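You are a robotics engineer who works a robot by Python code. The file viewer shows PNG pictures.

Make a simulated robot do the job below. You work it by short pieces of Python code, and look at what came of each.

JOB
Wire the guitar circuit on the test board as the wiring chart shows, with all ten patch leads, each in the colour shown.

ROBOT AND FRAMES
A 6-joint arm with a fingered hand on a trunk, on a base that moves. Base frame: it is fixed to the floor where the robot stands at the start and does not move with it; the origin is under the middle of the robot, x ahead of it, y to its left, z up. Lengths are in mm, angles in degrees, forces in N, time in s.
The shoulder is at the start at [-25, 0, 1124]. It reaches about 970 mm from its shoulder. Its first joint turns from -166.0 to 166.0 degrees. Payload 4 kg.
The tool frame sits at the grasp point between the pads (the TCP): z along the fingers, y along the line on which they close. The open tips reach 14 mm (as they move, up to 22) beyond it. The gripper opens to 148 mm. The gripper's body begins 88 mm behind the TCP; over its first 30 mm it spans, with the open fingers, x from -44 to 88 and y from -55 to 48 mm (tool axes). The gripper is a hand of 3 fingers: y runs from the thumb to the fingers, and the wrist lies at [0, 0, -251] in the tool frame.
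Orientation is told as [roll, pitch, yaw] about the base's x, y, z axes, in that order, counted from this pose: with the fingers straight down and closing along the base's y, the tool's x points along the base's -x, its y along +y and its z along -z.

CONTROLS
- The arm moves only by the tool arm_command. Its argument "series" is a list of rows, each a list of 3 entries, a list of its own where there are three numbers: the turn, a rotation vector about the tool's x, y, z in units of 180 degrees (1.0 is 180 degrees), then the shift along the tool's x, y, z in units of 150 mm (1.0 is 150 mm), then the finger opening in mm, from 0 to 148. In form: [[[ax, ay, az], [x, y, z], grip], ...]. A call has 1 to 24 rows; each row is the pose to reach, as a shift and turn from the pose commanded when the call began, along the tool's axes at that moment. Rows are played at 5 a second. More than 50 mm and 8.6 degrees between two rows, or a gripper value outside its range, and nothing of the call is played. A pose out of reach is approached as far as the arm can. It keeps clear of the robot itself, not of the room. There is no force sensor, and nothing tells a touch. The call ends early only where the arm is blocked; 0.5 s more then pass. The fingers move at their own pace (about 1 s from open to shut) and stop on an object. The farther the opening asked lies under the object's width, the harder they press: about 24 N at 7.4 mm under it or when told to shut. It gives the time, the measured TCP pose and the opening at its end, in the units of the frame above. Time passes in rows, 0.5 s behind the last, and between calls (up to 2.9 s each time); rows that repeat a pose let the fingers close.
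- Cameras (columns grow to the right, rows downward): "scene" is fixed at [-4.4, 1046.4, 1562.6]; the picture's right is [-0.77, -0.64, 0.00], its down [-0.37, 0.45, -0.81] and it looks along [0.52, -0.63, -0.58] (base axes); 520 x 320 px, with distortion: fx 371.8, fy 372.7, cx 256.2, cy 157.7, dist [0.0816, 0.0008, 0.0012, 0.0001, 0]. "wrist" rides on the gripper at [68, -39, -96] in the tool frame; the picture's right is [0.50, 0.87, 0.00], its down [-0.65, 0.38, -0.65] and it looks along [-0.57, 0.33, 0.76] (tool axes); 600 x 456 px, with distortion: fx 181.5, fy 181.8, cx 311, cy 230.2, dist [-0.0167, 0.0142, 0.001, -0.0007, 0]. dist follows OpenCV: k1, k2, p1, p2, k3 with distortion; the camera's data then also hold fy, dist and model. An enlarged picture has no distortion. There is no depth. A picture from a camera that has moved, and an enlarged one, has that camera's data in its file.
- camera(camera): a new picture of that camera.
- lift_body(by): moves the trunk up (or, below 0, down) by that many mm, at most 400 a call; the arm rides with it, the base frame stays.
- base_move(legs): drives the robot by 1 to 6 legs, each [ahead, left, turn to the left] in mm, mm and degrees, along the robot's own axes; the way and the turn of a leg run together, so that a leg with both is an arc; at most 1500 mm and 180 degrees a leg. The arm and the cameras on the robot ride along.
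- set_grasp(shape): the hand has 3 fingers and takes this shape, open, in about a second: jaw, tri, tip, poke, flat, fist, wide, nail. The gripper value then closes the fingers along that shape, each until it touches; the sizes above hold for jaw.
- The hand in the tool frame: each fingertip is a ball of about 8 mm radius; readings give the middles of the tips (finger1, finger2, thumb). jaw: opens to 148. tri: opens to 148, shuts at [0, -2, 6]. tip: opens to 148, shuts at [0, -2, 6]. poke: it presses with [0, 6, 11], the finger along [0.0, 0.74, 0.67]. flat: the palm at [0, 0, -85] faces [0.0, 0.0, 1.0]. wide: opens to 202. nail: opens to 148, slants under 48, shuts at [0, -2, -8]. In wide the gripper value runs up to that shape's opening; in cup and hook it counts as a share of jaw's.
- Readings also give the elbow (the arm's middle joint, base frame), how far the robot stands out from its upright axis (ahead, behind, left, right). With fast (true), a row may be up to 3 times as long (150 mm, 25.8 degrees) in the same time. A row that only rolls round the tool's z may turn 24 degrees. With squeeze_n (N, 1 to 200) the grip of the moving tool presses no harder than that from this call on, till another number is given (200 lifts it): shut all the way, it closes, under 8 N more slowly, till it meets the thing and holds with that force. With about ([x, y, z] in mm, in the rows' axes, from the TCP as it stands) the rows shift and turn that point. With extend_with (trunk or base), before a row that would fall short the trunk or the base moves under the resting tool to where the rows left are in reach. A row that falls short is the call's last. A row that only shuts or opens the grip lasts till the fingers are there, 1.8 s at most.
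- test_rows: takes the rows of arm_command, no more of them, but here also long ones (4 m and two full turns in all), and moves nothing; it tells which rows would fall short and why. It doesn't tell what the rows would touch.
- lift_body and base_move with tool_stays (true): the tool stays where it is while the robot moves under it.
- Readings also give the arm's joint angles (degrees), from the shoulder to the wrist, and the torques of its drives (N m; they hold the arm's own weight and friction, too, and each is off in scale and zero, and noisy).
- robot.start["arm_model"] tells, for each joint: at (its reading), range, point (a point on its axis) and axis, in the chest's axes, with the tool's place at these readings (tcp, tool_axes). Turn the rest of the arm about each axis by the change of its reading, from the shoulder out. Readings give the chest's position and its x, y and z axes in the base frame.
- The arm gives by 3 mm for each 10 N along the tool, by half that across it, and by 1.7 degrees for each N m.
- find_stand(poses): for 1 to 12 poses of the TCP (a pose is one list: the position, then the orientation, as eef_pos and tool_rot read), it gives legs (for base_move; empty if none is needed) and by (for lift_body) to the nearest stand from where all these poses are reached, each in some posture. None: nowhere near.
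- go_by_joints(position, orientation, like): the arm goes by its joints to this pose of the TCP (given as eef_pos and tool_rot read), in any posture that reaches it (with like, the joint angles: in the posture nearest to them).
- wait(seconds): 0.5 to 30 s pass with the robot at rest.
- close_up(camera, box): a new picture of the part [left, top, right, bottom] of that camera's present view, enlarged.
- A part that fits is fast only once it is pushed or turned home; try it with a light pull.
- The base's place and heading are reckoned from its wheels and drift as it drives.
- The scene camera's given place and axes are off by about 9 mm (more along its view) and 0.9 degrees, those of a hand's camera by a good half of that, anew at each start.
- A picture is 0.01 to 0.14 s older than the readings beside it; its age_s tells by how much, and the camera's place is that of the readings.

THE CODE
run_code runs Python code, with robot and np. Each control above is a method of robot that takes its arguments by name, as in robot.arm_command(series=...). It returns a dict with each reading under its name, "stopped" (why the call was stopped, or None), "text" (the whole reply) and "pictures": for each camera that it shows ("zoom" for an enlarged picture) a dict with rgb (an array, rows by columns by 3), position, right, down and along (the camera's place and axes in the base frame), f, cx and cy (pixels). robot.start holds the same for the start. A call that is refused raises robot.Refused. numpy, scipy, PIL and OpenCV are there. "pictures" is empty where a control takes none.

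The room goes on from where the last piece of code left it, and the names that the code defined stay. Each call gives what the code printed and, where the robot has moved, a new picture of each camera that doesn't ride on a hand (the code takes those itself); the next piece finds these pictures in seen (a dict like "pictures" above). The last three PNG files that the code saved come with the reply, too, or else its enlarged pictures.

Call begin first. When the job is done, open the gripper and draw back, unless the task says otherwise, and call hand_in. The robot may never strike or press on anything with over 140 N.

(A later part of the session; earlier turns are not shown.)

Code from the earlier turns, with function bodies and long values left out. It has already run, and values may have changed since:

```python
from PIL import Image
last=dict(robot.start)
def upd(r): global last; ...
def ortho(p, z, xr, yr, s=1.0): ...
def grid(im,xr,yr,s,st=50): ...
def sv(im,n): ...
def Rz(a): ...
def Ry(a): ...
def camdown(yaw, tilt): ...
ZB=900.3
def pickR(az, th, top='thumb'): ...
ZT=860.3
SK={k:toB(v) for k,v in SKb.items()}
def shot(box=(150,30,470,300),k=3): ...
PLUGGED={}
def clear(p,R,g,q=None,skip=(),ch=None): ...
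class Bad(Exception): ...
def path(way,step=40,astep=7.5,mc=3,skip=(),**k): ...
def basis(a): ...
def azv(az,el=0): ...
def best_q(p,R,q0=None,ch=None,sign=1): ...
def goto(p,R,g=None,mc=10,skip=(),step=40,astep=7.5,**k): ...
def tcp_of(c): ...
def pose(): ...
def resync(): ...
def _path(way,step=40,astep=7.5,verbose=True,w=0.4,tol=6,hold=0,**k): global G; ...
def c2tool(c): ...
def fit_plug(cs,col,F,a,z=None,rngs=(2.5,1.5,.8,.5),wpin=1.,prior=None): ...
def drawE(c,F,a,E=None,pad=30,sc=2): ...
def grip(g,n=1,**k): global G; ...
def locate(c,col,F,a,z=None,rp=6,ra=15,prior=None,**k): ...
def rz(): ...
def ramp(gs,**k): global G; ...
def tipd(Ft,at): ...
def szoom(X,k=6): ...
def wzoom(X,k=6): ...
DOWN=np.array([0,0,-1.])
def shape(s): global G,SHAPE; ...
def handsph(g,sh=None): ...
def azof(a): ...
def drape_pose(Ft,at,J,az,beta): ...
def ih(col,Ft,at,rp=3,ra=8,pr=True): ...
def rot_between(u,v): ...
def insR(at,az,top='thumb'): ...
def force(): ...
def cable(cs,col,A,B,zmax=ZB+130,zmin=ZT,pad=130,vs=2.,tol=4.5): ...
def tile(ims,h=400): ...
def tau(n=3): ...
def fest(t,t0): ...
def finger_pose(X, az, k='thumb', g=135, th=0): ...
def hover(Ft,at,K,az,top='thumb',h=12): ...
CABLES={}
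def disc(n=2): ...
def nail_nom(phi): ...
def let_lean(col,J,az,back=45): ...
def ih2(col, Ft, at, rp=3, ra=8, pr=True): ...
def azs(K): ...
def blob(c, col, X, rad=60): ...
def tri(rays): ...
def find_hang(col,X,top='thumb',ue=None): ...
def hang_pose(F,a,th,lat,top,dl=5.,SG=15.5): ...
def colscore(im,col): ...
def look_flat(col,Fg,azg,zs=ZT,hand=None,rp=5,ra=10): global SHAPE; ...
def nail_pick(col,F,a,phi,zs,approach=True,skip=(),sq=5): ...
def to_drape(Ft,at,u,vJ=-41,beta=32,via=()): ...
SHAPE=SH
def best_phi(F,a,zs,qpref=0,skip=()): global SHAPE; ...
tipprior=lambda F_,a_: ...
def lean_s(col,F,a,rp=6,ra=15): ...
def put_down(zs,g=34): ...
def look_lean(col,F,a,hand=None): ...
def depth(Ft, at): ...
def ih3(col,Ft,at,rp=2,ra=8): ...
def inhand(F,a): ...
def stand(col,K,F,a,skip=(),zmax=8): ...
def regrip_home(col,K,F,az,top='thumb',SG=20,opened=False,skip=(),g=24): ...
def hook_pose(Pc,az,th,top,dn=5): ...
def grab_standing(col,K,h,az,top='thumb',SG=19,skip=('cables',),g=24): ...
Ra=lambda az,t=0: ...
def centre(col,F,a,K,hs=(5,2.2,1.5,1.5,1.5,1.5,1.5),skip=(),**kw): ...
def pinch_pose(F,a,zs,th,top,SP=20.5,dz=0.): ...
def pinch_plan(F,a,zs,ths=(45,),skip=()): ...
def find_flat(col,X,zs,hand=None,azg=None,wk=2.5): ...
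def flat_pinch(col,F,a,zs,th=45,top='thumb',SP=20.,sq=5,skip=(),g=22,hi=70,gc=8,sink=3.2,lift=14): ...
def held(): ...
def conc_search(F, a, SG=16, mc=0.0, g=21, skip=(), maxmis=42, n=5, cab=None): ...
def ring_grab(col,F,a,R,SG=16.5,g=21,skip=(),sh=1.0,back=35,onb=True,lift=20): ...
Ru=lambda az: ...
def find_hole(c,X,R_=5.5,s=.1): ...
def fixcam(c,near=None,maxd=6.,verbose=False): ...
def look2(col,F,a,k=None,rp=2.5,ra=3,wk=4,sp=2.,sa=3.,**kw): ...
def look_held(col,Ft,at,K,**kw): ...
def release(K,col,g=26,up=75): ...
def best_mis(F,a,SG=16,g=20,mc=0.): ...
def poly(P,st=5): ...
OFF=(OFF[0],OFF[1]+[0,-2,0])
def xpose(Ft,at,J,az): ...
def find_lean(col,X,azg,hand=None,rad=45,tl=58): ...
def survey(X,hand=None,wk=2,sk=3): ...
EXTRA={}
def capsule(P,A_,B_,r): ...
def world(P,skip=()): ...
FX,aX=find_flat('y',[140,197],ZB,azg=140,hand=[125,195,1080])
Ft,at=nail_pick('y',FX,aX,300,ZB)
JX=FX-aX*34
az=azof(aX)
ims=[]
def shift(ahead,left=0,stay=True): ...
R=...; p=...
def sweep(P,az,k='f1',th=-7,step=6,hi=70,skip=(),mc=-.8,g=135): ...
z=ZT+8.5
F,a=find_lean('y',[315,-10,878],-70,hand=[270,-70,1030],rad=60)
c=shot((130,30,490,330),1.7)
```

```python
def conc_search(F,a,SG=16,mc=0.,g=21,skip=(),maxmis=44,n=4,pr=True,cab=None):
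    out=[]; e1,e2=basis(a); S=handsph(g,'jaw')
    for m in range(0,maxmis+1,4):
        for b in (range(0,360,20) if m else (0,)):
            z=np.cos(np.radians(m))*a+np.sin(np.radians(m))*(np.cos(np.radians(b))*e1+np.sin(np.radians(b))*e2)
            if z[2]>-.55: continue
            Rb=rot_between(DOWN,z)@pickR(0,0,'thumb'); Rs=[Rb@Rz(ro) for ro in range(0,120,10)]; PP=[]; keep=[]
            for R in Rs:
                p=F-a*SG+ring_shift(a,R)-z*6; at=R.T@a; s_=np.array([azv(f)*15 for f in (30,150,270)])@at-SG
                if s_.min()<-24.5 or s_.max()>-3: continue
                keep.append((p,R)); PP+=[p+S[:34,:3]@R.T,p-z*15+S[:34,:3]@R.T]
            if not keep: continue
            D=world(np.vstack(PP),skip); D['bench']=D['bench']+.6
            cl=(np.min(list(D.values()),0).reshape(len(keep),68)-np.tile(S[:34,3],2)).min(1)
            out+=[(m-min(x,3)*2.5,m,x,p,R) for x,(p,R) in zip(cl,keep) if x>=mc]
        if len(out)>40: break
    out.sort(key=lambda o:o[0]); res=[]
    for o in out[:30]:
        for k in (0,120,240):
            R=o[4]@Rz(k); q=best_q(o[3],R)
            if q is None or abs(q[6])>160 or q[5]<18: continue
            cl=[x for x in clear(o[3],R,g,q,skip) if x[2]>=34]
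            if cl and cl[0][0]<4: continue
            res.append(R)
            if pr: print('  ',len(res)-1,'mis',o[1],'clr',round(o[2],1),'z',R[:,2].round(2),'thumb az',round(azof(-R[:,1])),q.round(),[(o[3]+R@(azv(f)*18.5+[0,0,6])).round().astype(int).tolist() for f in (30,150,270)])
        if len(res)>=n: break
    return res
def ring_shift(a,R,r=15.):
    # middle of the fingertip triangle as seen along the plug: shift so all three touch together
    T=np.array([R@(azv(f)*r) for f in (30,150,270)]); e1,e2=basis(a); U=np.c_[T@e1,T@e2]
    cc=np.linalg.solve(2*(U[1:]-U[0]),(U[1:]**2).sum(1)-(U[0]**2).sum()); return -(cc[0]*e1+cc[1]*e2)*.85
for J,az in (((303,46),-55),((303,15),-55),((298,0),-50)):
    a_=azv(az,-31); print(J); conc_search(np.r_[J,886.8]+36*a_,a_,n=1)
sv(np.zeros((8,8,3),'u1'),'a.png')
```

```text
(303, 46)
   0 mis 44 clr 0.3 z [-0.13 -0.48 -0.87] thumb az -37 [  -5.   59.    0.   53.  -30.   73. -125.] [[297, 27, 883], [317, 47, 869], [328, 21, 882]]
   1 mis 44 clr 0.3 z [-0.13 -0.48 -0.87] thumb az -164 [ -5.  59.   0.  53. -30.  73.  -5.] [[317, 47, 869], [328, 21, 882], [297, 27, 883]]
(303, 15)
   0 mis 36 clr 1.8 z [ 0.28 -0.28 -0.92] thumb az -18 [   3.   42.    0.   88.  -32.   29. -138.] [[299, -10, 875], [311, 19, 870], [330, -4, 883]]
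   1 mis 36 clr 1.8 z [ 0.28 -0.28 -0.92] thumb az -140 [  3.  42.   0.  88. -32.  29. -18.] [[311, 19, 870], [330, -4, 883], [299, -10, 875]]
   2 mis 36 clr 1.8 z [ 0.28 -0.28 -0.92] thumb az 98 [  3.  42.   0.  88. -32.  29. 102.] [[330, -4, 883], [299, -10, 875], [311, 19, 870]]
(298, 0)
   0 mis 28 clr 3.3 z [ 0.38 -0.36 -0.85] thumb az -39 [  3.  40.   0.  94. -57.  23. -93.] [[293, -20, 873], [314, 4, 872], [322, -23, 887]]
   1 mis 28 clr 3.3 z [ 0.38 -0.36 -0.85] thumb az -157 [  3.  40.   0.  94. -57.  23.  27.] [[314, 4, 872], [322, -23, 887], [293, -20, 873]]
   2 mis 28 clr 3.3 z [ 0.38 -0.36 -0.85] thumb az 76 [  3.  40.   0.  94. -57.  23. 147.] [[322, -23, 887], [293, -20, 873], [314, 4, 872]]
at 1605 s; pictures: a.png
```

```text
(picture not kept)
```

```python
z=ZT+22
for k in ('f1','thumb'):
    p,R=finger_pose([293,82,z],75,k,135,-12); print(k,best_q(p,R),clear(p,R,135)[:4])
for k in ('f1','thumb','f2'):
    p,R=finger_pose([293,82,z],180,k,135,-12); print(k,best_q(p,R),clear(p,R,135)[:4])
for k in ('f1','thumb','f2'):
    p,R=finger_pose([293,82,z],0,k,135,-18); print(k,best_q(p,R),clear(p,R,135)[:4])
for k in ('f1','thumb','f2'):
    p,R=finger_pose([293,82,z],75,k,135,-20); print(k,best_q(p,R),clear(p,R,135)[:4])
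sv(np.zeros((8,8,3),'u1'),'a.png')
```

```text
f1 [  3.69  44.45   0.    73.93 -13.56  56.79 -12.21] [(1.3, 'board', 20), (13.5, 'bench', 0), (36.8, 'chart', 0), (51.8, 'pSWO', 24)]
thumb [  3.69  44.46   0.    73.91 -13.57  56.8  107.8 ] [(1.3, 'board', 10), (13.5, 'bench', 20), (21.7, 'chart', 35), (51.8, 'pSWO', 14)]
f1 [   1.72   48.32    0.     65.94    1.16   46.05 -123.67] [(-48.3, 'chart', 10), (0.9, 'board', 3), (13.5, 'bench', 0), (94.8, 'tN', 6)]
thumb [ 1.72 48.32  0.   65.94  1.16 46.05 -3.66] [(-48.3, 'chart', 0), (0.9, 'board', 23), (13.5, 'bench', 20), (78.3, 'tN', 34)]
f2 [  1.72  48.33   0.    65.93   1.16  46.05 116.33] [(-48.3, 'chart', 20), (0.9, 'board', 13), (13.5, 'bench', 10), (90.9, 'wall', 35)]
f1 [ 1.78 46.15  0.   70.29 -0.74 73.83 57.25] [(7.5, 'board', 0), (13.5, 'bench', 0), (31.9, 'pSWO', 10), (33.8, 'swbase', 10)]
thumb None [(7.5, 'board', 20), (13.5, 'bench', 20), (31.9, 'pSWO', 0), (33.8, 'swbase', 0)]
f2 [  1.78  46.14   0.    70.31  -0.75  73.82 -62.75] [(7.5, 'board', 10), (13.5, 'bench', 10), (31.9, 'pSWO', 20), (33.8, 'swbase', 20)]
f1 [  0.29  45.58   0.    71.53 -22.12  61.87  -4.88] [(7.5, 'board', 0), (13.5, 'bench', 0), (36.8, 'chart', 0), (52.5, 'cW', 25)]
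thumb [  0.29  45.58   0.    71.51 -22.1   61.88 115.09] [(7.5, 'board', 20), (13.5, 'bench', 20), (17.3, 'chart', 35), (52.5, 'cW', 15)]
f2 [   0.29   45.58    0.     71.53  -22.12   61.87 -124.89] [(7.5, 'board', 10), (13.5, 'bench', 10), (36.8, 'chart', 10), (52.5, 'cW', 5)]
at 1605 s; pictures: a.png
```

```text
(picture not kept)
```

```python
z=ZT+24
sweep([[293,80,z],[293,30,z],[293,2,z]],75,th=-20,step=5)
c,s2=survey([230,80,ZB],hand=[210,50,1110],wk=1.5,sk=3)
sv(grid(ortho(c,ZB,(60,380),(-100,260),.5),(60,380),(-100,260),.5,50),'a.png')
```

```text
at 1617 s; pictures: scene, a.png
```

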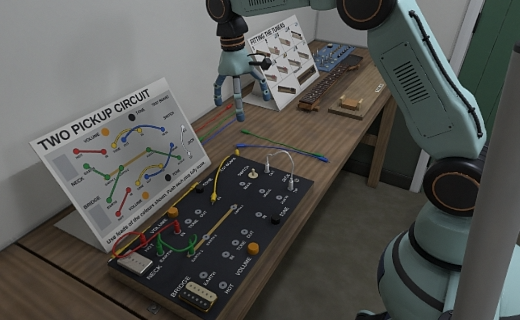

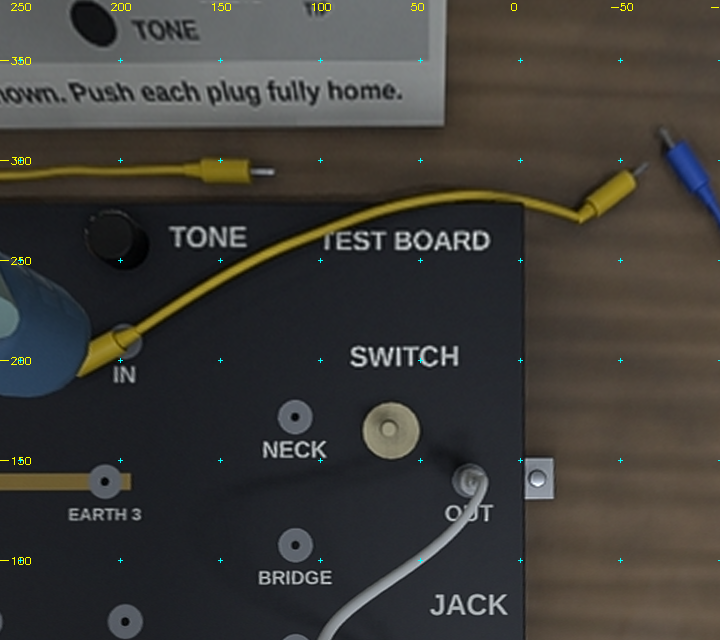

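```python
F,a=find_lean('y',[292,-55,870],-45,hand=[255,-70,1030],rad=30,tl=75)
CY=cable([c,s2],'y',np.array([208,195,906.]),F-a*35,pad=70); print(len(CY)*5,CY[::4].round().astype(int).tolist())
```

```text
blob [299. -57. 868.] [0.4, 0.4]
  F [304.5 -63.4 867. ] az -52 tilt 91 joint [282. -35. 866.] tip z 7.0 (110, 83)
215 [[209, 193, 906], [221, 178, 907], [231, 161, 908], [241, 143, 908], [250, 125, 908], [258, 107, 908], [266, 89, 908], [273, 71, 905], [279, 52, 902], [282, 33, 900], [286, 15, 892]]
at 1619 s; pictures: scene, a.png
```

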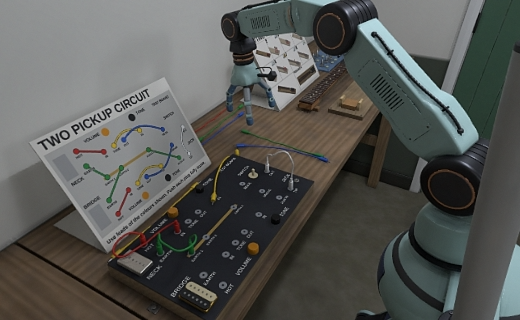

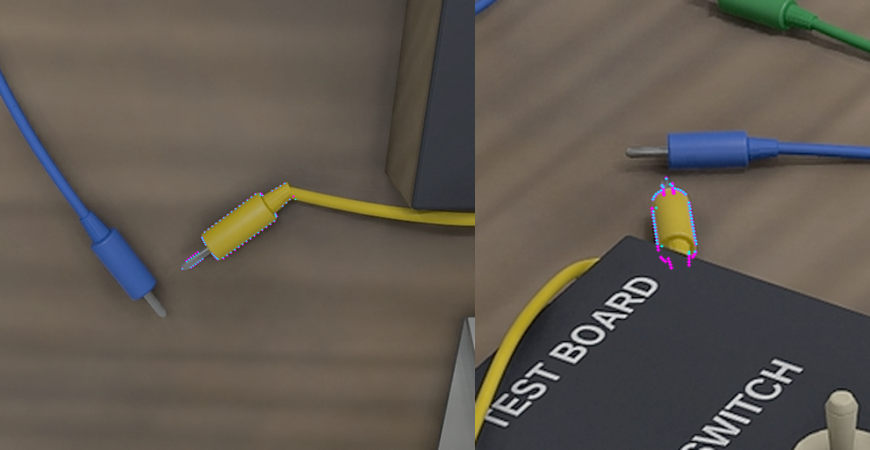

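```python
shift(20,-80)
F,a=look_flat('y',F[:2],azof(a),hand=[265,-65,1020])
EXTRA['blue']=(np.array([322,-83,ZT+6]),azv(33))
phi=best_phi(F,a,ZT,qpref=20)
for b in (0,20,42):
    p,R=drape_pose(*nail_nom(phi),[264,-17,ZB-5],-72,b); SH=SHAPE; SHAPE='nail'; print(b,best_q(p,R),clear(p,R,16)[:2],clear(p,R,36)[:2]); SHAPE=SH
```

```text
base None [121.9, 281.0, 8.7] chest [-343.   37. 1126.] tcp [ 254.  -67. 1028.]
  lies [304.6 -62.8 866.3] -52.0 (65, 52)
   0 [  7.  47.   0.  76.   1.  49. 133.] [(22.0, 'board', 16), (45.2, 'chart', 26)]
   60 [ 7. 48.  0. 74.  1. 50. 73.] [(4.1, 'board', 26), (17.9, 'chart', 35)]
   120 [ 7. 47.  0. 76.  1. 49. 13.] [(22.0, 'board', 26), (45.2, 'chart', 6)]
   180 [  7.  48.   0.  74.   1.  50. -47.] [(4.1, 'board', 6), (49.9, 'chart', 4)]
   240 [   7.   47.    0.   76.    1.   49. -107.] [(22.0, 'board', 6), (45.2, 'chart', 16)]
   300 [   7.   48.    0.   74.    1.   50. -167.] [(4.1, 'board', 16), (49.9, 'chart', 14)]
  phi (60, (4.1, 'blue', 2), np.float64(73.0))
0 [ 5.53 41.21  0.   82.33  0.99 48.8  94.59] [(-0.8, 'board', 22), (30.5, 'bench', 0)] [(-3.5, 'board', 21), (30.5, 'bench', 0)]
20 [12.42 48.9   0.   70.74 20.53 65.19 77.55] [(3.1, 'board', 22), (18.7, 'bench', 0)] [(-0.1, 'board', 21), (13.6, 'blue', 3)]
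42 [17.81 61.85  0.   53.67 34.45 86.95 71.22] [(-4.1, 'blue', 6), (0.7, 'bench', 3)] [(-7.8, 'blue', 6), (-5.1, 'bench', 3)]
at 1622 s; pictures: scene, a.png
```

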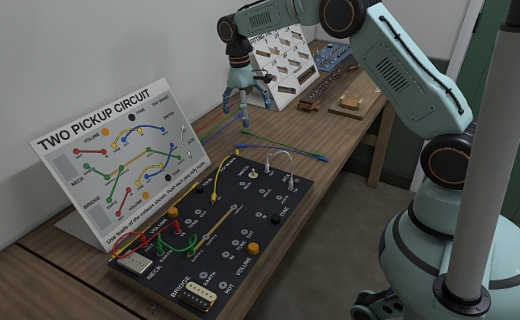

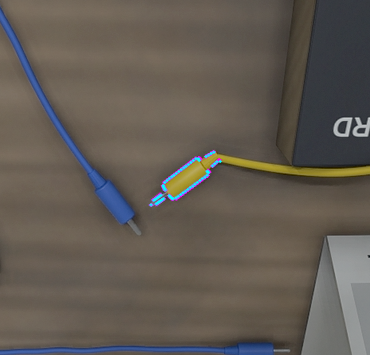

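```python
EXTRA.clear()
Ft,at=nail_pick('y',F,a,120,ZT)
way=[drape_pose(Ft,at,[280,-35,ZB+15],-60,0),drape_pose(Ft,at,[255,-5,ZB+14],-75,0),drape_pose(Ft,at,[258,-16,ZB+8],-75,12),drape_pose(Ft,at,[260,-17,ZB],-75,26),drape_pose(Ft,at,[261,-17,ZB-8],-75,36)]
path(way,step=7,astep=4,hold=2,mc=-1); i1=szoom(np.array([250,60,900.]),3.5)['rgb']
ramp(list(np.linspace(16,32,10)),squeeze_n=5)
p,R=pose(); path([(p-R[:,2]*25+[0,0,5],R),(p-R[:,2]*35+[0,0,70],R)],step=8,hold=1,w=.5,verbose=False,mc=-5)
F,a=find_lean('y',[268,-38,878],-75,hand=[240,-70,1030],rad=40); sv(tile([i1,szoom(np.array([250,60,900.]),3.5)['rgb']],350),'b.png')
```

```text
refit [-1.05 -0.29 -0.31] 0.1 (64, 62)
  down 3 3.8
  held r [15.3 14.4 12.6] z [-7.3 -8.3 -8.8] 13.2 1634.7
at [260.84 -31.22 876.79] gap 12.9 q [18. 55.  0. 66. 32. 76. 11.] clr (6.9, 'bench', 13)
  blob [264. -29. 885.] [1.9, 1.9]
  F [262.8 -37.5 871.8] az -93 tilt 37 joint [264. -16. 901.] tip z 0.7 (92, 80)
at 1650 s; pictures: scene, a.png, b.png
```

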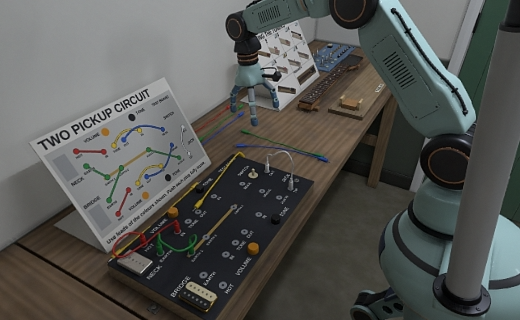

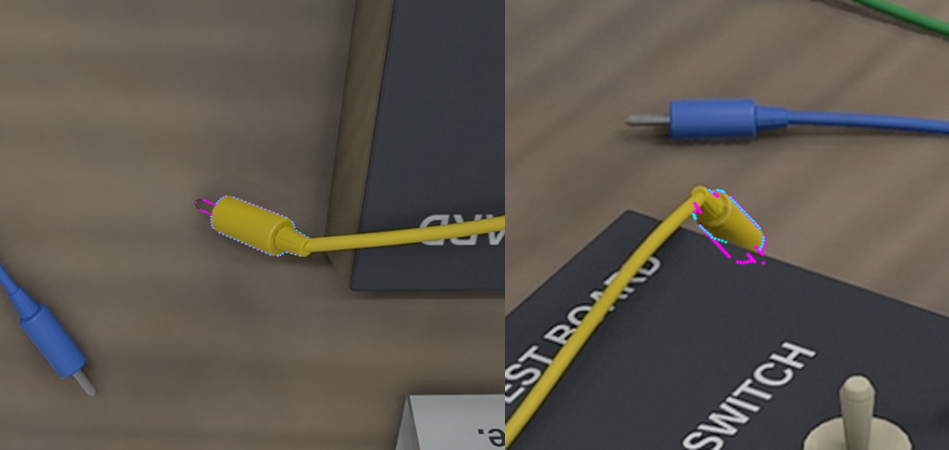

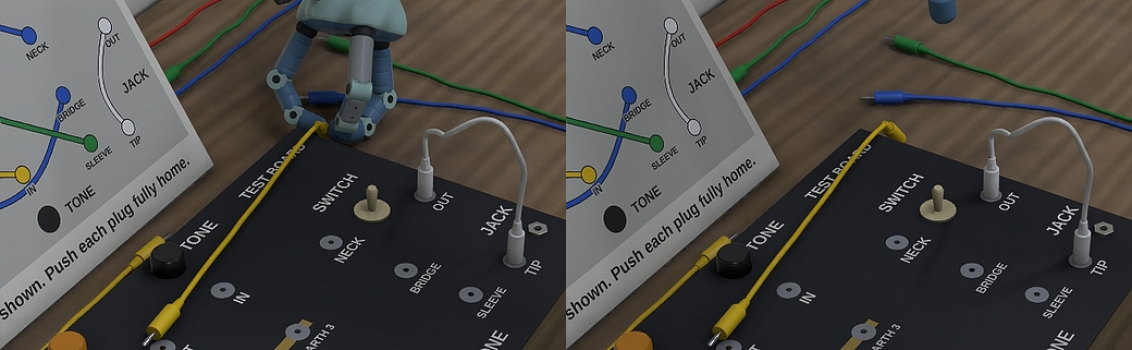

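```python
def with_cable(F,a,azc,elc=0,L=60):
    J=F-36*a; CABLES['tmp']=poly([J+azv(azc,elc)*4,J+azv(azc,elc)*L],3)
def ring_grab(col,F,a,R,SG=16.,g=21,skip=(),back=35,pre=None):
    z=R[:,2]; P=lambda F,a:F-a*SG+ring_shift(a,R)-z*6; CABLES.pop('tmp',None)
    p=P(F,a); goto(p-z*(back+20)+[0,0,25] if pre is None else pre,R,g,verbose=False,skip=skip,mc=4,astep=6); path([(p-z*back,R)],step=12,hold=2,w=.6,verbose=False,mc=0,skip=skip)
    c2=wzoom(F-a*15,4); vd=(F-c2['position'])/np.linalg.norm(F-c2['position'])
    F2,a2=locate([c2],col,F,a,rp=2.5,ra=2,prior=lambda F_,a_:list((a_-a)/.02)+[((F_-F)@vd)/.7])
    print('  refit',(F2-F).round(1),(a2-a).round(2),fit_plug.info); ims=[drawE(c2,F2,a2,fit_plug.E[0],pad=120)]
    if np.linalg.norm(F2-F)>6 or fit_plug.info[1]<16: sv(ims[0],'a.png'); raise Bad('doubtful refit')
    F,a=F2,a2; p=P(F,a)+.8*(pose()[0]-tcp_of(c2)[0])
    path([(p-z*10,R)],step=8,w=0,mc=-4.5,verbose=False,skip=skip); f0=force(); path([(p,R)],step=4,hold=1,w=0,mc=-4.5,verbose=False,skip=skip); print('  contact',round(force()-f0,1))
    Ft,at=R.T@(F-p),R.T@a; ims.append(shot((260,162,360,238),4)['rgb'])
    ramp(list(np.linspace(g,8,13))+[8]*2,squeeze_n=5); Ft,at=ih2(col,Ft,at); print('   in',depth(Ft,at),*rz()); ims.append(ih.c['rgb'])
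    sv(tile(ims,400),'a.png'); return Ft,at
with_cable(F,a,100); res=conc_search(F,a,mc=.8,n=5)
```

```text
0 mis 20 clr 1.8 z [-0.16 -0.3  -0.94] thumb az -78 [ -3.  46.   0.  75. -20.  63. -88.] [[246, -22, 886], [277, -17, 879], [267, -46, 890]]
   1 mis 20 clr 1.8 z [-0.16 -0.3  -0.94] thumb az 159 [ -3.  46.   0.  75. -20.  63.  32.] [[277, -17, 879], [267, -46, 890], [246, -22, 886]]
   2 mis 20 clr 1.8 z [-0.16 -0.3  -0.94] thumb az 39 [ -3.  46.   0.  75. -20.  63. 152.] [[267, -46, 890], [246, -22, 886], [277, -17, 879]]
   3 mis 20 clr 1.5 z [-0.26 -0.36 -0.9 ] thumb az -77 [ -4.  51.   0.  66. -22.  73. -88.] [[246, -21, 887], [276, -18, 877], [267, -45, 890]]
   4 mis 20 clr 1.5 z [-0.26 -0.36 -0.9 ] thumb az 158 [ -4.  51.   0.  66. -22.  73.  32.] [[276, -18, 877], [267, -45, 890], [246, -21, 887]]
   5 mis 20 clr 1.5 z [-0.26 -0.36 -0.9 ] thumb az 39 [ -4.  51.   0.  66. -22.  73. 152.] [[267, -45, 890], [246, -21, 887], [276, -18, 877]]
at 1650 s; pictures: none, as the robot has not moved
```

```python
Ft,at=ring_grab('y',F,a,res[0],SG=17.5)
```

```text
refit [ 1.5  1.1 -1.1] [-0.01 -0.01  0.01] (52, 52)
  contact 0.5
   [-1.  -4.2 21.2] [-0.02 -0.25  0.97] ang 14.3 s [-19.1 -17.2 -14.3] d [13.2 11.  13.2] (36, 29) gap 12.3
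   in [5.7, 5.8, 7.1] r [12.8 11.5 13.4] z [4.5 5.7 4.2] 12.3 1659.9
at 1660 s; pictures: scene, a.png
```

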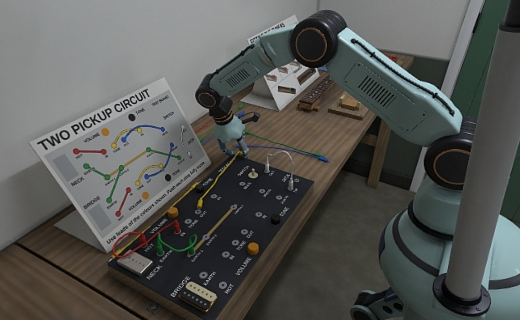

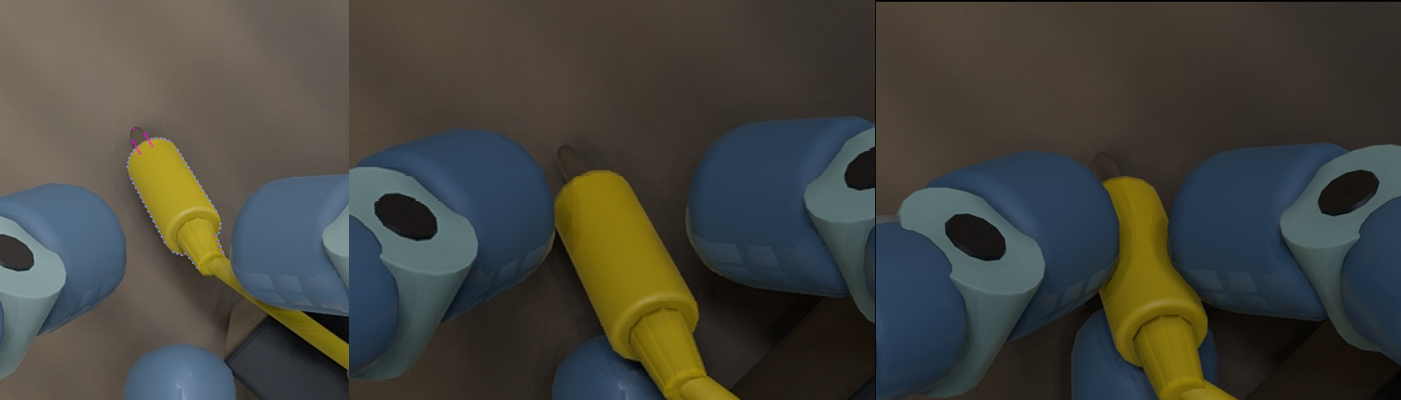

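```python
def chestp(): return OFF[0]@np.array(last['chest position'])+OFF[1]
def base_to(u,v,stay=True):
    d=np.array([u,v,0])-chestp(); h=np.radians(last['robot x, y, heading'][2]); f=OFF[0]@np.array([np.cos(h),np.sin(h),0]); l=np.cross([0,0,1],f); shift(float(d@f),float(d@l),stay)
p,R=pose(); path([(p-R[:,2]*12+[0,0,10],R),(p+[0,0,60],R)],step=8,mc=-4,verbose=False); grip(6,3,squeeze_n=13); Ft,at=ih2('y',Ft,at)
Ra=lambda az,t=0:Ry(-t)@insR(at,az)
path([(np.array([245,60,1060.]),Ra(-80)),(np.array([215,170,1180.]),Ra(-75,12)),(np.array([190,220,1255.]),Ra(-70,20)),(np.array([130,240,1255.]),Ra(-60,15))],step=18,hold=1,verbose=False)
base_to(-470,170)
path([(np.array([-65,335,1245.]),Ra(-45,10))],step=18,hold=5)
Ft,at=ih2('y',Ft,at); sv(szoom(np.array([0,330,1030.]),1.6)['rgb'],'a.png')
```

```text
[-1.1 -3.5 21.2] [-0.01 -0.19  0.98] ang 11.1 s [-18.2 -17.6 -14.6] d [11.8 10.9 10.9] (29, 25) gap 11.7
  base None [-32.8, 392.1, 8.8] chest [-474.  173. 1128.] tcp [ 124.  241. 1255.]
at [ -65.13  335.43 1245.16] gap 11.6 q [ -24.   -6.    0.   96.    3.   79. -113.] clr (267.0, 'cW', 20)
   [-0.5 -2.6 20.4] [-0.02 -0.12  0.99] ang 7.2 s [-17.  -16.7 -14.4] d [11.4 10.4 10.6] (25, 17) gap 11.6
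at 1680 s; pictures: scene, a.png
```

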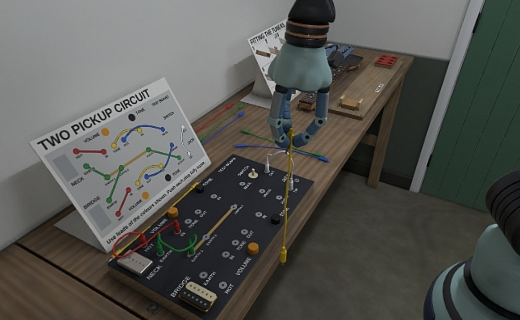

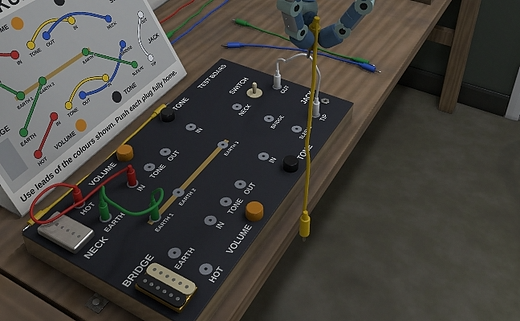

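```python
def to_E2(col,Ft,at,K='E2',v=342):
    ph,Rh=hover(Ft,at,K,-49,h=12)
    path([(np.array([-65,v,1030.]),insR(at,-40)),(np.array([20,v,1005.]),insR(at,-40)),(ph+[0,0,30],Rh),(ph,Rh)],step=14,hold=2,w=.6,skip=('cG1',))
    F,a=look_held(col,Ft,at,K); i0=szoom(np.array([40,335,890.]),3)['rgb']
    sv(tile([i0,drawE(look2.c,F,a,look2.E[0],pad=70),drawE(look2.s,F,a,look2.E[1],pad=40)],400),'b.png'); return F,a
F,a=to_E2('y',Ft,at)
F,a=stand('y','E2',F,a,skip=('cables',),zmax=9)
```

```text
at [138.95 328.36 945.81] gap 11.6 q [ -14.   41.    0.   72.    4.   63. -120.] clr (26.3, 'pE1', 13)
  tip [ 1.4 -2.  11.3] axis [-0.   -0.01 -1.  ] (65, 42) [25, 40] fix [ 1.7 -3.3]
  tip [ 0.1 -0.3  4.2] axis [-0.01 -0.01 -1.  ] (67, 36) [30, 37] fix [ 0.2 -2.6]
  tip [-0.1  0.1  2.5] axis [-0.01  0.   -1.  ] (62, 39) [28, 34] fix [ 1.5 -3.4]
  push  -0:-0.4 2:1.4 5:2.3 7:4.6 10:4.6
  tip [-0.2  0.1 -7.1] axis [ 0.  0. -1.] (62, 35) [28, 34] fix [ 1.3 -1.4]
at 1697 s; pictures: scene, b.png, a.png
```

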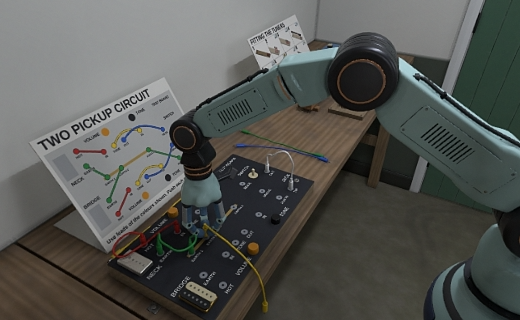

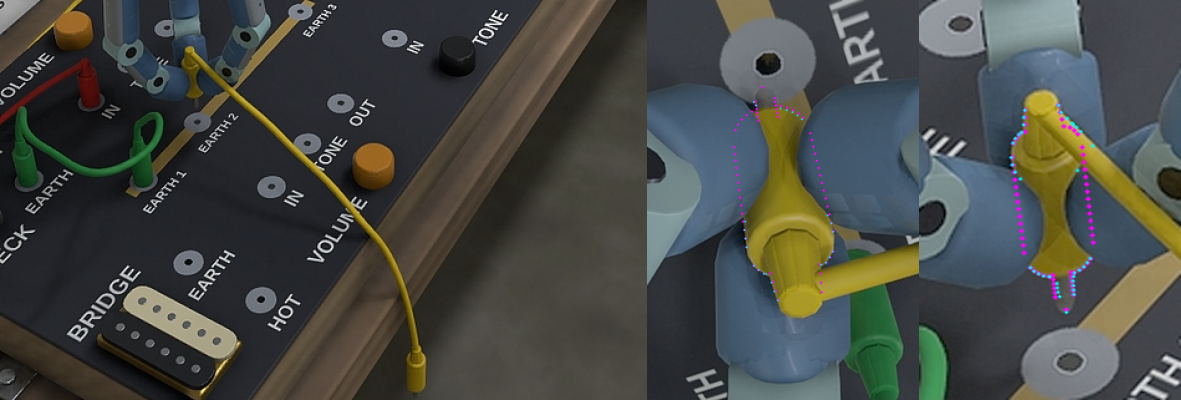

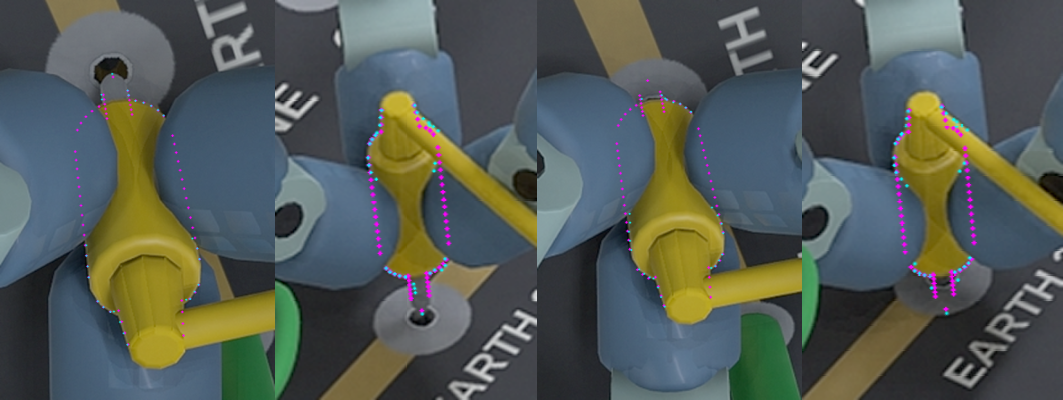

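```python
from PIL import Image
Image.fromarray(robot.camera(camera='scene')['pictures']['scene']['rgb']).save('a.png')
```

```text
at 1697 s; pictures: a.png
```

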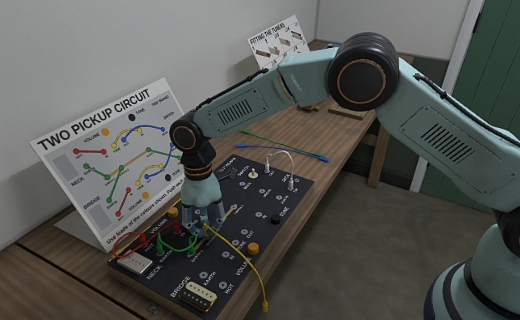

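```python
print(SK); print(PLUGGED); print(CABLES.keys(), EXTRA)
print(pose(), last['finger_gap'], chestp())
Image.fromarray(robot.camera(camera='scene')['pictures']['scene']['rgb']).save('a.png')
```

```text
{'TIP': array([ 44.87,  62.53, 900.3 ]), 'SLEEVE': array([ 54.77, 112.44, 900.3 ]), 'SWB': array([107.67, 112.52, 900.3 ]), 'SWN': array([171.61, 112.62, 900.3 ]), 'SWO': array([139.81,  25.72, 900.3 ]), 'BTI': array([ 69.61, 197.34, 900.3 ]), 'BVO': array([ 69.46, 267.28, 900.3 ]), 'BVT': array([ 69.38, 307.28, 900.3 ]), 'E3': array([139.51, 207.46, 900.3 ]), 'E2': array([139.31, 327.42, 900.3 ]), 'NTI': array([209.47, 197.6 , 900.3 ]), 'NVO': array([209.37, 267.56, 900.3 ]), 'NVT': array([209.3 , 307.57, 900.3 ]), 'NVI': array([209.23, 347.54, 900.3 ]), 'BH': array([ 29.13, 417.22, 900.3 ]), 'BVI': array([ 69.29, 347.26, 900.3 ]), 'BE': array([ 79.13, 417.28, 900.3 ]), 'E1': array([139.23, 382.42, 900.3 ]), 'NE': array([199.09, 417.57, 900.3 ]), 'NH': array([249.11, 417.59, 900.3 ])}
{'NE': 'g', 'E1': 'g', 'SWO': 'w', 'TIP': 'w', 'NVI': 'r', 'NH': 'r'}
dict_keys(['G1', 'W', 'R1']) {}
(array([137.5 , 330.72, 924.94]), array([[-0.75, -0.65, -0.09],
       [-0.66,  0.75,  0.08],
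       [ 0.02,  0.12, -0.99]])) 11.8 [-474.61  172.36 1127.5 ]
at 1697 s; pictures: a.png
```

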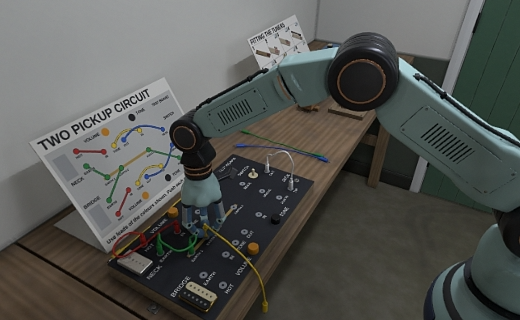

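```python
print({k:np.array(v).shape for k,v in CABLES.items()})
sv(szoom(np.array([40,335,890.]),3)['rgb'],'a.png')
```

```text
{'G1': (47, 3), 'W': (48, 3), 'R1': (56, 3)}
at 1697 s; pictures: a.png
```

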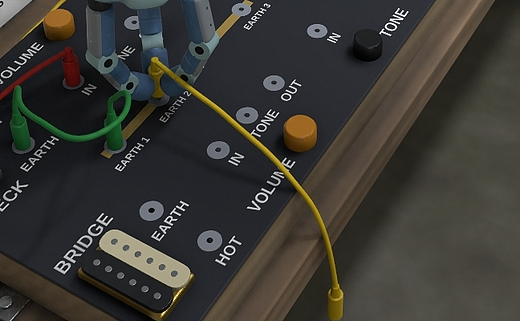

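```python
ramp(list(np.linspace(13,26,8)),squeeze_n=5); p,R=pose()
_path([(p+[0,0,15],R)],step=8,w=0,tol=10); t0=tau(1)
for z in (40,80):
    _path([(p+[0,0,z],R)],step=10,w=0,tol=10); print(z,fest(tau(1),t0))
PLUGGED['E2']='y'
upd(robot.wait(seconds=1))
sv(tile([szoom(np.array([40,335,880.]),2.5)['rgb'],wzoom(SK['E2'],2)['rgb']],450),'a.png')
```

```text
40 [0.03 0.17 0.56]
80 [-0.02  0.18  0.73]
at 1703 s; pictures: scene, a.png
```

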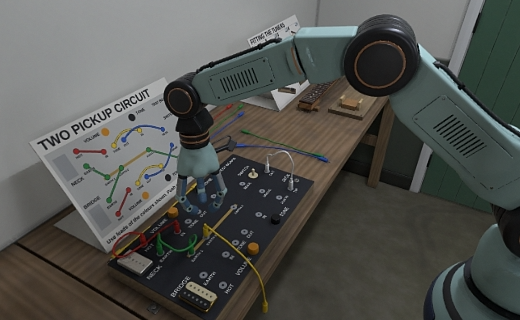

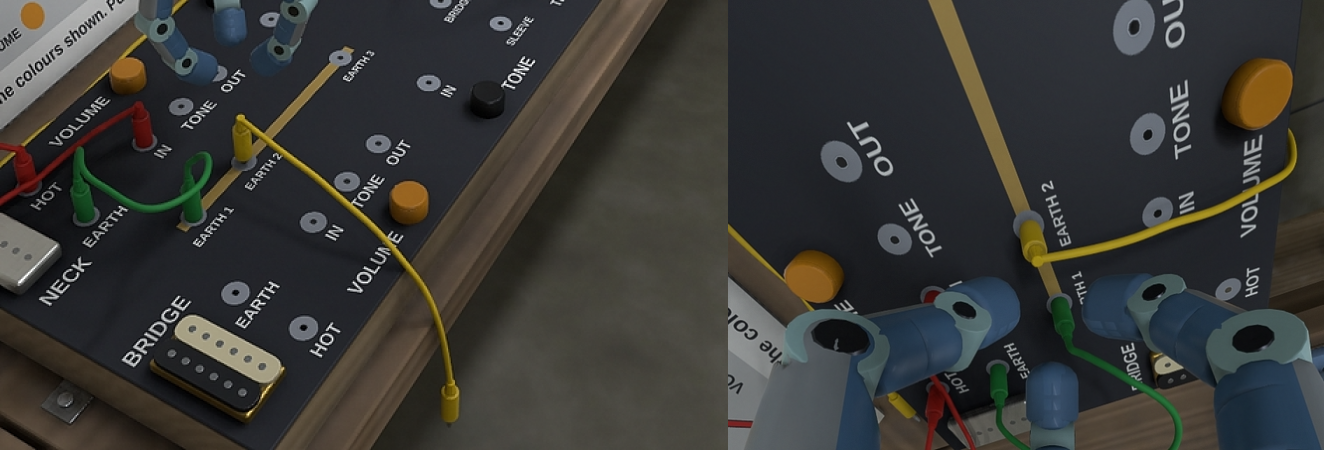

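```python
p,R=pose()
goto(np.array([-30,335,1020.]),pickR(180,-8,'thumb'),40,verbose=True)
F,a=find_hang('y',[-31,335,812],top='thumb')
print(last['joint angles'],chestp())
```

```text
at [ -30.6   335.07 1019.71] gap 39.1 q [-26.   8.   0. 118. -10.  40.  32.] clr (46.9, 'cG1', 10)
  scene ray [-31. 342. 767.] 5.0
  tri [-30.1 343.  767.6] [1.1, 1.1]
  F [-35.64 349.5  771.79] az 137 tilt 4 (103, 69) [48, 55]
[-26.6, 14.8, 0.0, 121.4, -13.1, 30.4, 35.8] [-474.52  172.24 1127.5 ]
at 1709 s; pictures: scene, a.png
```

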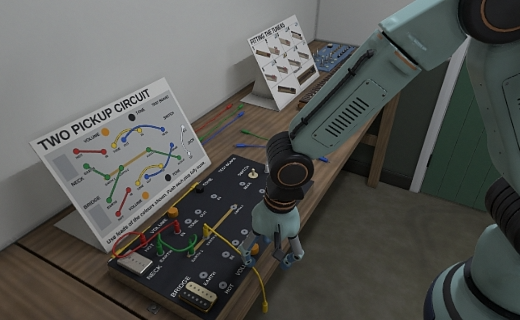

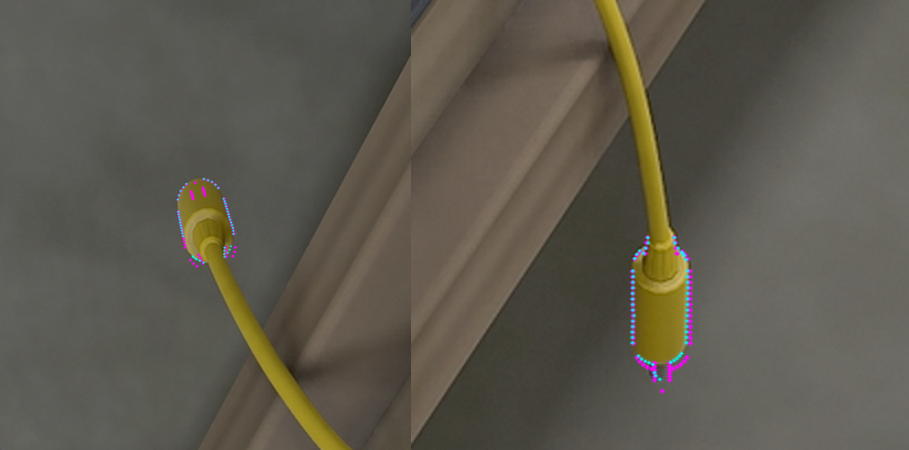

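```python
for th in (-20,-26,-32,-38):
  for lat in (0,19,-19):
    for top in ('thumb','f1','f2'):
        p,R=hang_pose(F,a,th,lat,top,dl=3.5,SG=14); q=best_q(p,R)
        if q is None: print(th,lat,top,None); continue
        print(th,lat,top,q.round(),clear(p,R,21,q)[:2])
sv(let_lean.c['rgb'],'a.png')
```

```text
-20 0 thumb [ -30.   37.    0.  129. -131.   17.  158.] [(-0.0, 'bench', 5), (18.8, 'board', 3)]
-20 0 f1 [ -30.   37.    0.  129. -131.   17.   38.] [(-0.0, 'bench', 15), (18.8, 'board', 13)]
-20 0 f2 [ -30.   37.    0.  129. -131.   17.  -82.] [(-0.0, 'bench', 5), (0.4, 'board', 34)]
-20 19 thumb [ -18.   38.    0.  134.  159.   26. -139.] [(-0.1, 'bench', 4), (18.8, 'board', 3)]
-20 19 f1 [-18.  38.   0. 134. 159.  26. 101.] [(-0.1, 'bench', 14), (18.8, 'board', 13)]
-20 19 f2 [-18.  38.   0. 134. 159.  26. -19.] [(-9.4, 'vB', 35), (-6.7, 'board', 34)]
-20 -19 thumb [-39.  42.   0. 121. -81.  32. 112.] [(-0.1, 'bench', 14), (18.8, 'board', 13)]
-20 -19 f1 [-39.  42.   0. 121. -81.  32.  -8.] [(-0.1, 'bench', 24), (18.8, 'board', 23)]
-20 -19 f2 [ -39.   42.    0.  121.  -81.   32. -128.] [(-6.7, 'board', 34), (-0.1, 'bench', 4)]
-26 0 thumb [ -31.   39.    0.  133. -141.   27.  170.] [(4.4, 'bench', 5), (21.0, 'board', 2)]
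-26 0 f1 [ -31.   39.    0.  133. -141.   27.   50.] [(4.4, 'bench', 15), (21.0, 'board', 12)]
-26 0 f2 [ -31.   39.    0.  133. -141.   27.  -70.] [(4.4, 'bench', 5), (6.5, 'board', 34)]
-26 19 thumb None
-26 19 f1 None
-26 19 f2 None
-26 -19 thumb [-41.  43.   0. 124. -95.  35. 127.] [(3.3, 'bench', 14), (20.8, 'board', 11)]
-26 -19 f1 [-41.  43.   0. 124. -95.  35.   7.] [(3.3, 'bench', 24), (20.8, 'board', 21)]
-26 -19 f2 [ -41.   43.    0.  124.  -95.   35. -113.] [(0.4, 'board', 34), (3.3, 'bench', 4)]
-32 0 thumb None
-32 0 f1 [ -33.   41.    0.  135. -145.   36.   56.] [(8.2, 'bench', 14), (22.1, 'board', 11)]
-32 0 f2 [ -33.   41.    0.  135. -145.   36.  -64.] [(8.2, 'bench', 4), (17.1, 'board', 34)]
-32 19 thumb None
-32 19 f1 None
-32 19 f2 None
-32 -19 thumb [ -42.   44.    0.  127. -106.   41.  140.] [(6.8, 'bench', 14), (21.4, 'board', 10)]
-32 -19 f1 [ -42.   44.    0.  127. -106.   41.   20.] [(6.8, 'bench', 24), (21.4, 'board', 20)]
-32 -19 f2 [ -42.   44.    0.  127. -106.   41. -100.] [(6.8, 'bench', 4), (12.8, 'board', 34)]
-38 0 thumb None
-38 0 f1 [ -35.   44.    0.  137. -147.   46.   60.] [(11.4, 'bench', 14), (22.8, 'board', 10)]
-38 0 f2 [ -35.   44.    0.  137. -147.   46.  -60.] [(11.4, 'bench', 4), (22.8, 'board', 0)]
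-38 19 thumb None
-38 19 f1 None
-38 19 f2 None
-38 -19 thumb [ -44.   47.    0.  129. -114.   47.  150.] [(9.1, 'bench', 13), (21.8, 'board', 10)]
-38 -19 f1 [ -44.   47.    0.  129. -114.   47.   30.] [(9.1, 'bench', 23), (21.8, 'board', 20)]
-38 -19 f2 [ -44.   47.    0.  129. -114.   47.  -90.] [(9.1, 'bench', 3), (21.8, 'board', 0)]
at 1709 s; pictures: a.png
```

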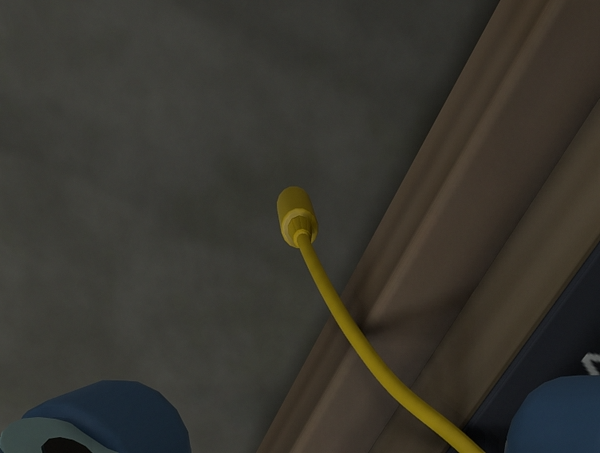

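```python
Fh,ah=F.copy(),a.copy()
R=pickR(180,-28,'f1'); z=R[:,2]; SG=15
P=lambda F,a:F-a*SG+ring_shift(a,R)-z*6
p=P(F,a); print(p, best_q(p,R), best_q(p-z*45,R), clear(p,R,21)[:2])
goto(np.array([-85,349,930.]),pickR(180,-8,'thumb'),30,verbose=False)
goto(p-z*75+[-10,0,10],R,22,astep=6,mc=4)
path([(p-z*42,R)],step=12,hold=2,w=.6,mc=0)
c=wzoom(F-a*15,4); s=fixcam(szoom(F+[20,0,30],5),F)
F,a=locate([c,s],'y',F,a,rp=3,ra=8); print(F,a,fit_plug.info)
sv(tile([drawE(c,F,a,fit_plug.E[0],pad=130),drawE(s,F,a,fit_plug.E[1],pad=100)],450),'a.png')
```

```text
[-38.64 348.6  792.1 ] [ -31.77   39.08    0.    133.35 -142.62   29.41   51.8 ] [ -34.12   31.54    0.    138.34 -136.75   27.69   47.76] [(3.3, 'bench', 15), (18.7, 'board', 11)]
at [-83.63 348.24 868.06] gap 22.4 q [ -37.   24.    0.  143. -130.   26.   42.] clr (42.8, 'bench', 10)
at [-59.08 348.14 830.22] gap 22.4 q [ -34.   32.    0.  138. -138.   28.   48.] clr (18.7, 'bench', 10)
[-35.91 350.4  771.39] [-0.01 -0.01 -1.  ] (87, 59)
at 1717 s; pictures: scene, a.png
```

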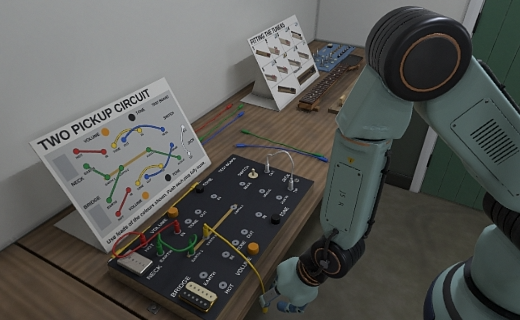

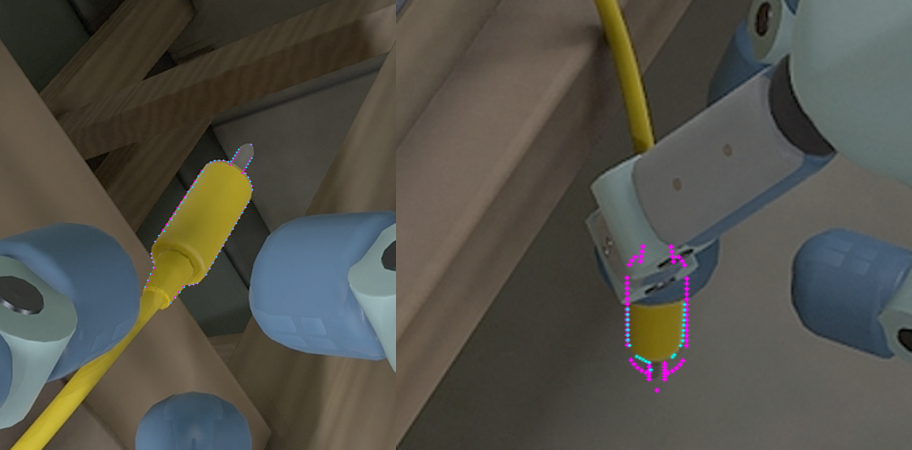

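```python
p=P(F,a)+.8*(pose()[0]-tcp_of(c)[0]); print(p,pose()[0]-tcp_of(c)[0])
path([(p-z*18,R)],step=8,hold=1,w=0,mc=-1)
c=wzoom(F-a*15,4); vd=(F-c['position'])/np.linalg.norm(F-c['position']); F0,a0=F.copy(),a.copy()
F,a=locate([c],'y',F,a,rp=2.5,ra=3,prior=lambda F_,a_:list((a_-a0)/.04)+[((F_-F0)@vd)/1.]); print(F-F0,a,fit_plug.info); i0=drawE(c,F,a,fit_plug.E[0],pad=130)
p=P(F,a)+.8*(pose()[0]-tcp_of(c)[0])
f0=force(); path([(p,R)],step=5,hold=2,w=0,mc=-1); print('contact',force()-f0)
Ft,at=R.T@(F-p),R.T@a
c=wzoom(F-a*15,4); i1=c['rgb']
sv(tile([i0,i1,szoom(F+[0,0,20],5)['rgb']],400),'a.png'); print(Ft,at)
```

```text
[-38.84 350.92 790.89] [ 0.69  0.33 -1.  ]
at [-47.29 350.92 806.79] gap 22.4 q [ -33.   36.    0.  135. -140.   29.   50.] clr (8.9, 'bench', 13)
[ 1.31  0.02 -0.28] [-0.01 -0.02 -1.  ] (55, 47)
at [-39.14 350.71 790.9 ] gap 22.4 q [ -32.   39.    0.  133. -142.   29.   52.] clr (3.6, 'bench', 15)
contact -1.9006927269432552
[ 4.71  2.4  19.6 ] [0.42 0.23 0.88]
at 1719 s; pictures: scene, a.png
```

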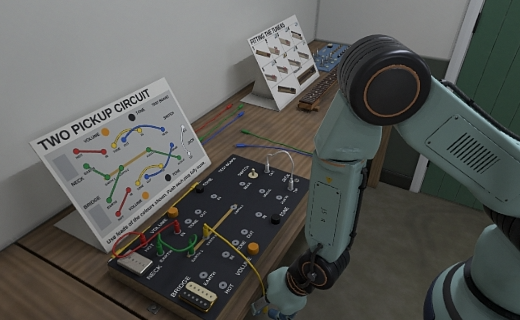

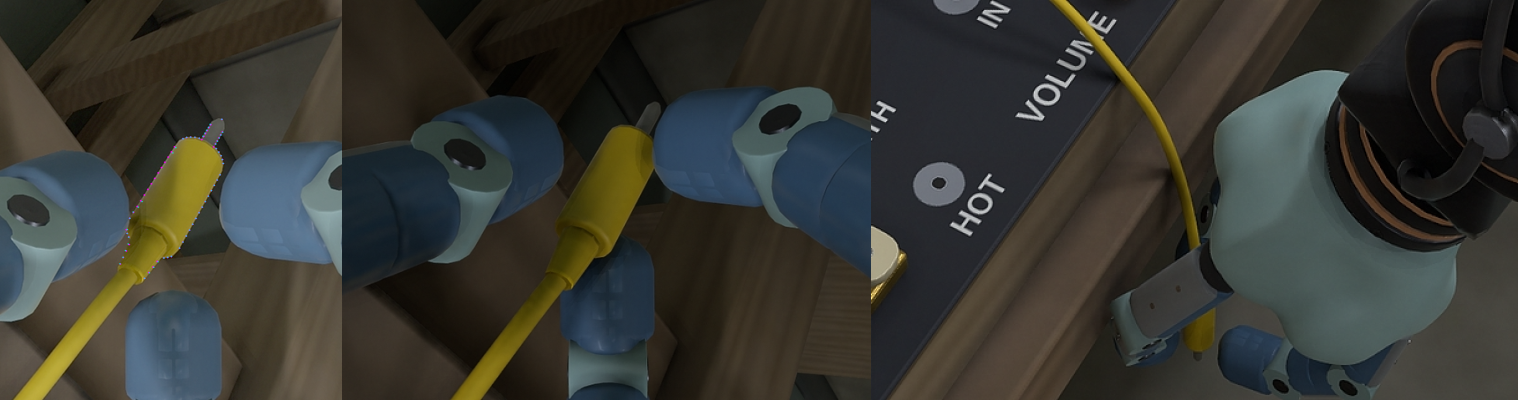

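```python
c=c2tool(shot((260,162,360,238),6)); Ft,at=locate(c,'y',Ft,at,rp=3,ra=5)
t=np.array(last['fingertips']); print(Ft,at,'s',(t-Ft)@at,'d',tipd(Ft,at),fit_plug.info,depth(Ft,at))
sv(drawE(c,Ft,at,fit_plug.E[0],pad=200),'a.png')
```

```text
[ 5.51  3.19 19.54] [0.42 0.22 0.88] s [ -6.79 -19.19 -19.4 ] d [17.1 16.7 18.5] (60, 47) [8.8, 7.2, 10.1]
at 1719 s; pictures: a.png
```

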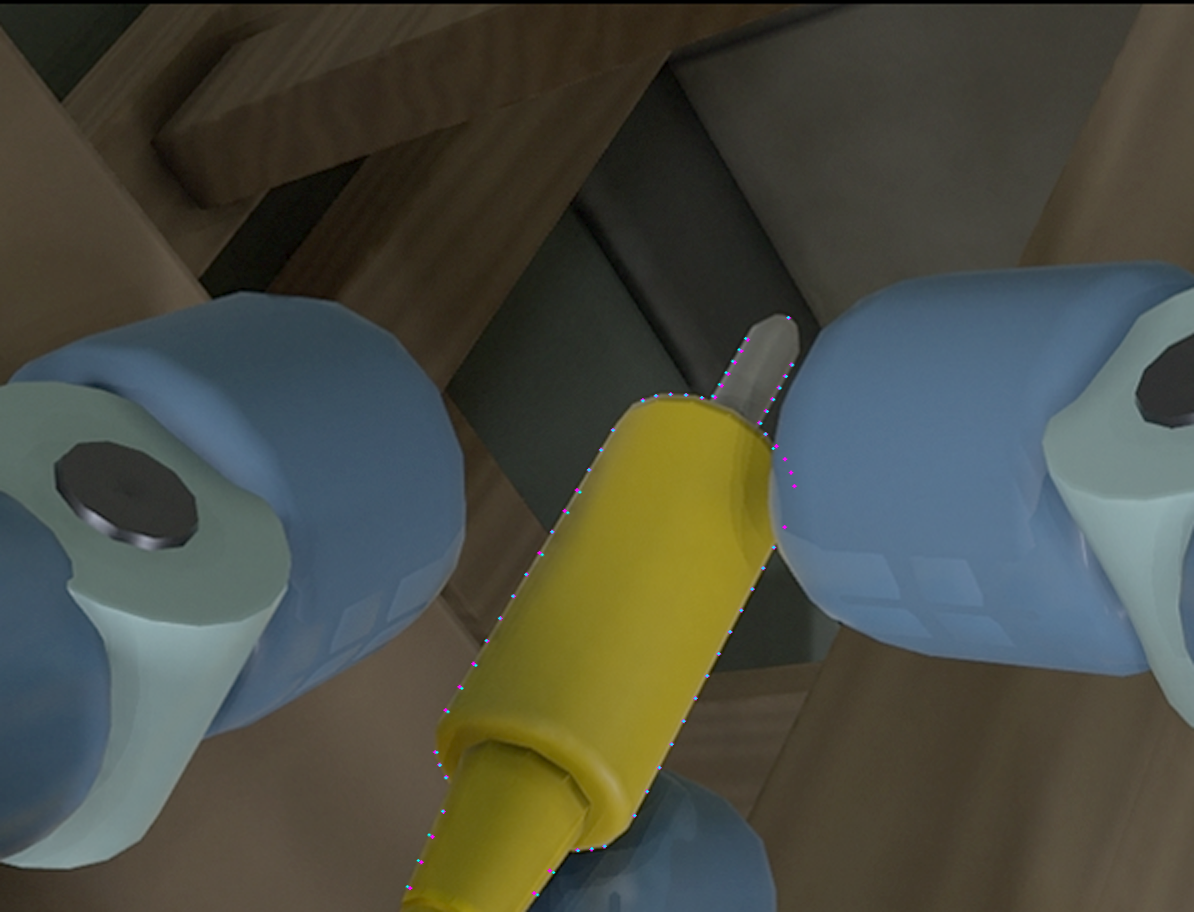

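```python
p,R=pose(); path([(p+[0,0,2.],R)],step=2,hold=1,w=0,mc=-1,verbose=False); Ft=Ft+at*2
ramp(list(np.linspace(21,8,13))+[8]*2,squeeze_n=5); Ft,at=ih2('y',Ft,at); print('in',depth(Ft,at),*rz()); i0=ih.c['rgb']
sv(tile([i0],500),'a.png')
```

```text
[ 4.6  2.5 22.9] [0.33 0.18 0.93] ang 21.9 s [-14.3 -22.2 -22.1] d [13.3 11.4 12.9] (33, 27) gap 17.2
in [7.5, 3.6, 7.5] r [12.2 12.4 14.1] z [4.7 3.5 4. ] 17.2 1723.1
at 1723 s; pictures: scene, a.png
```

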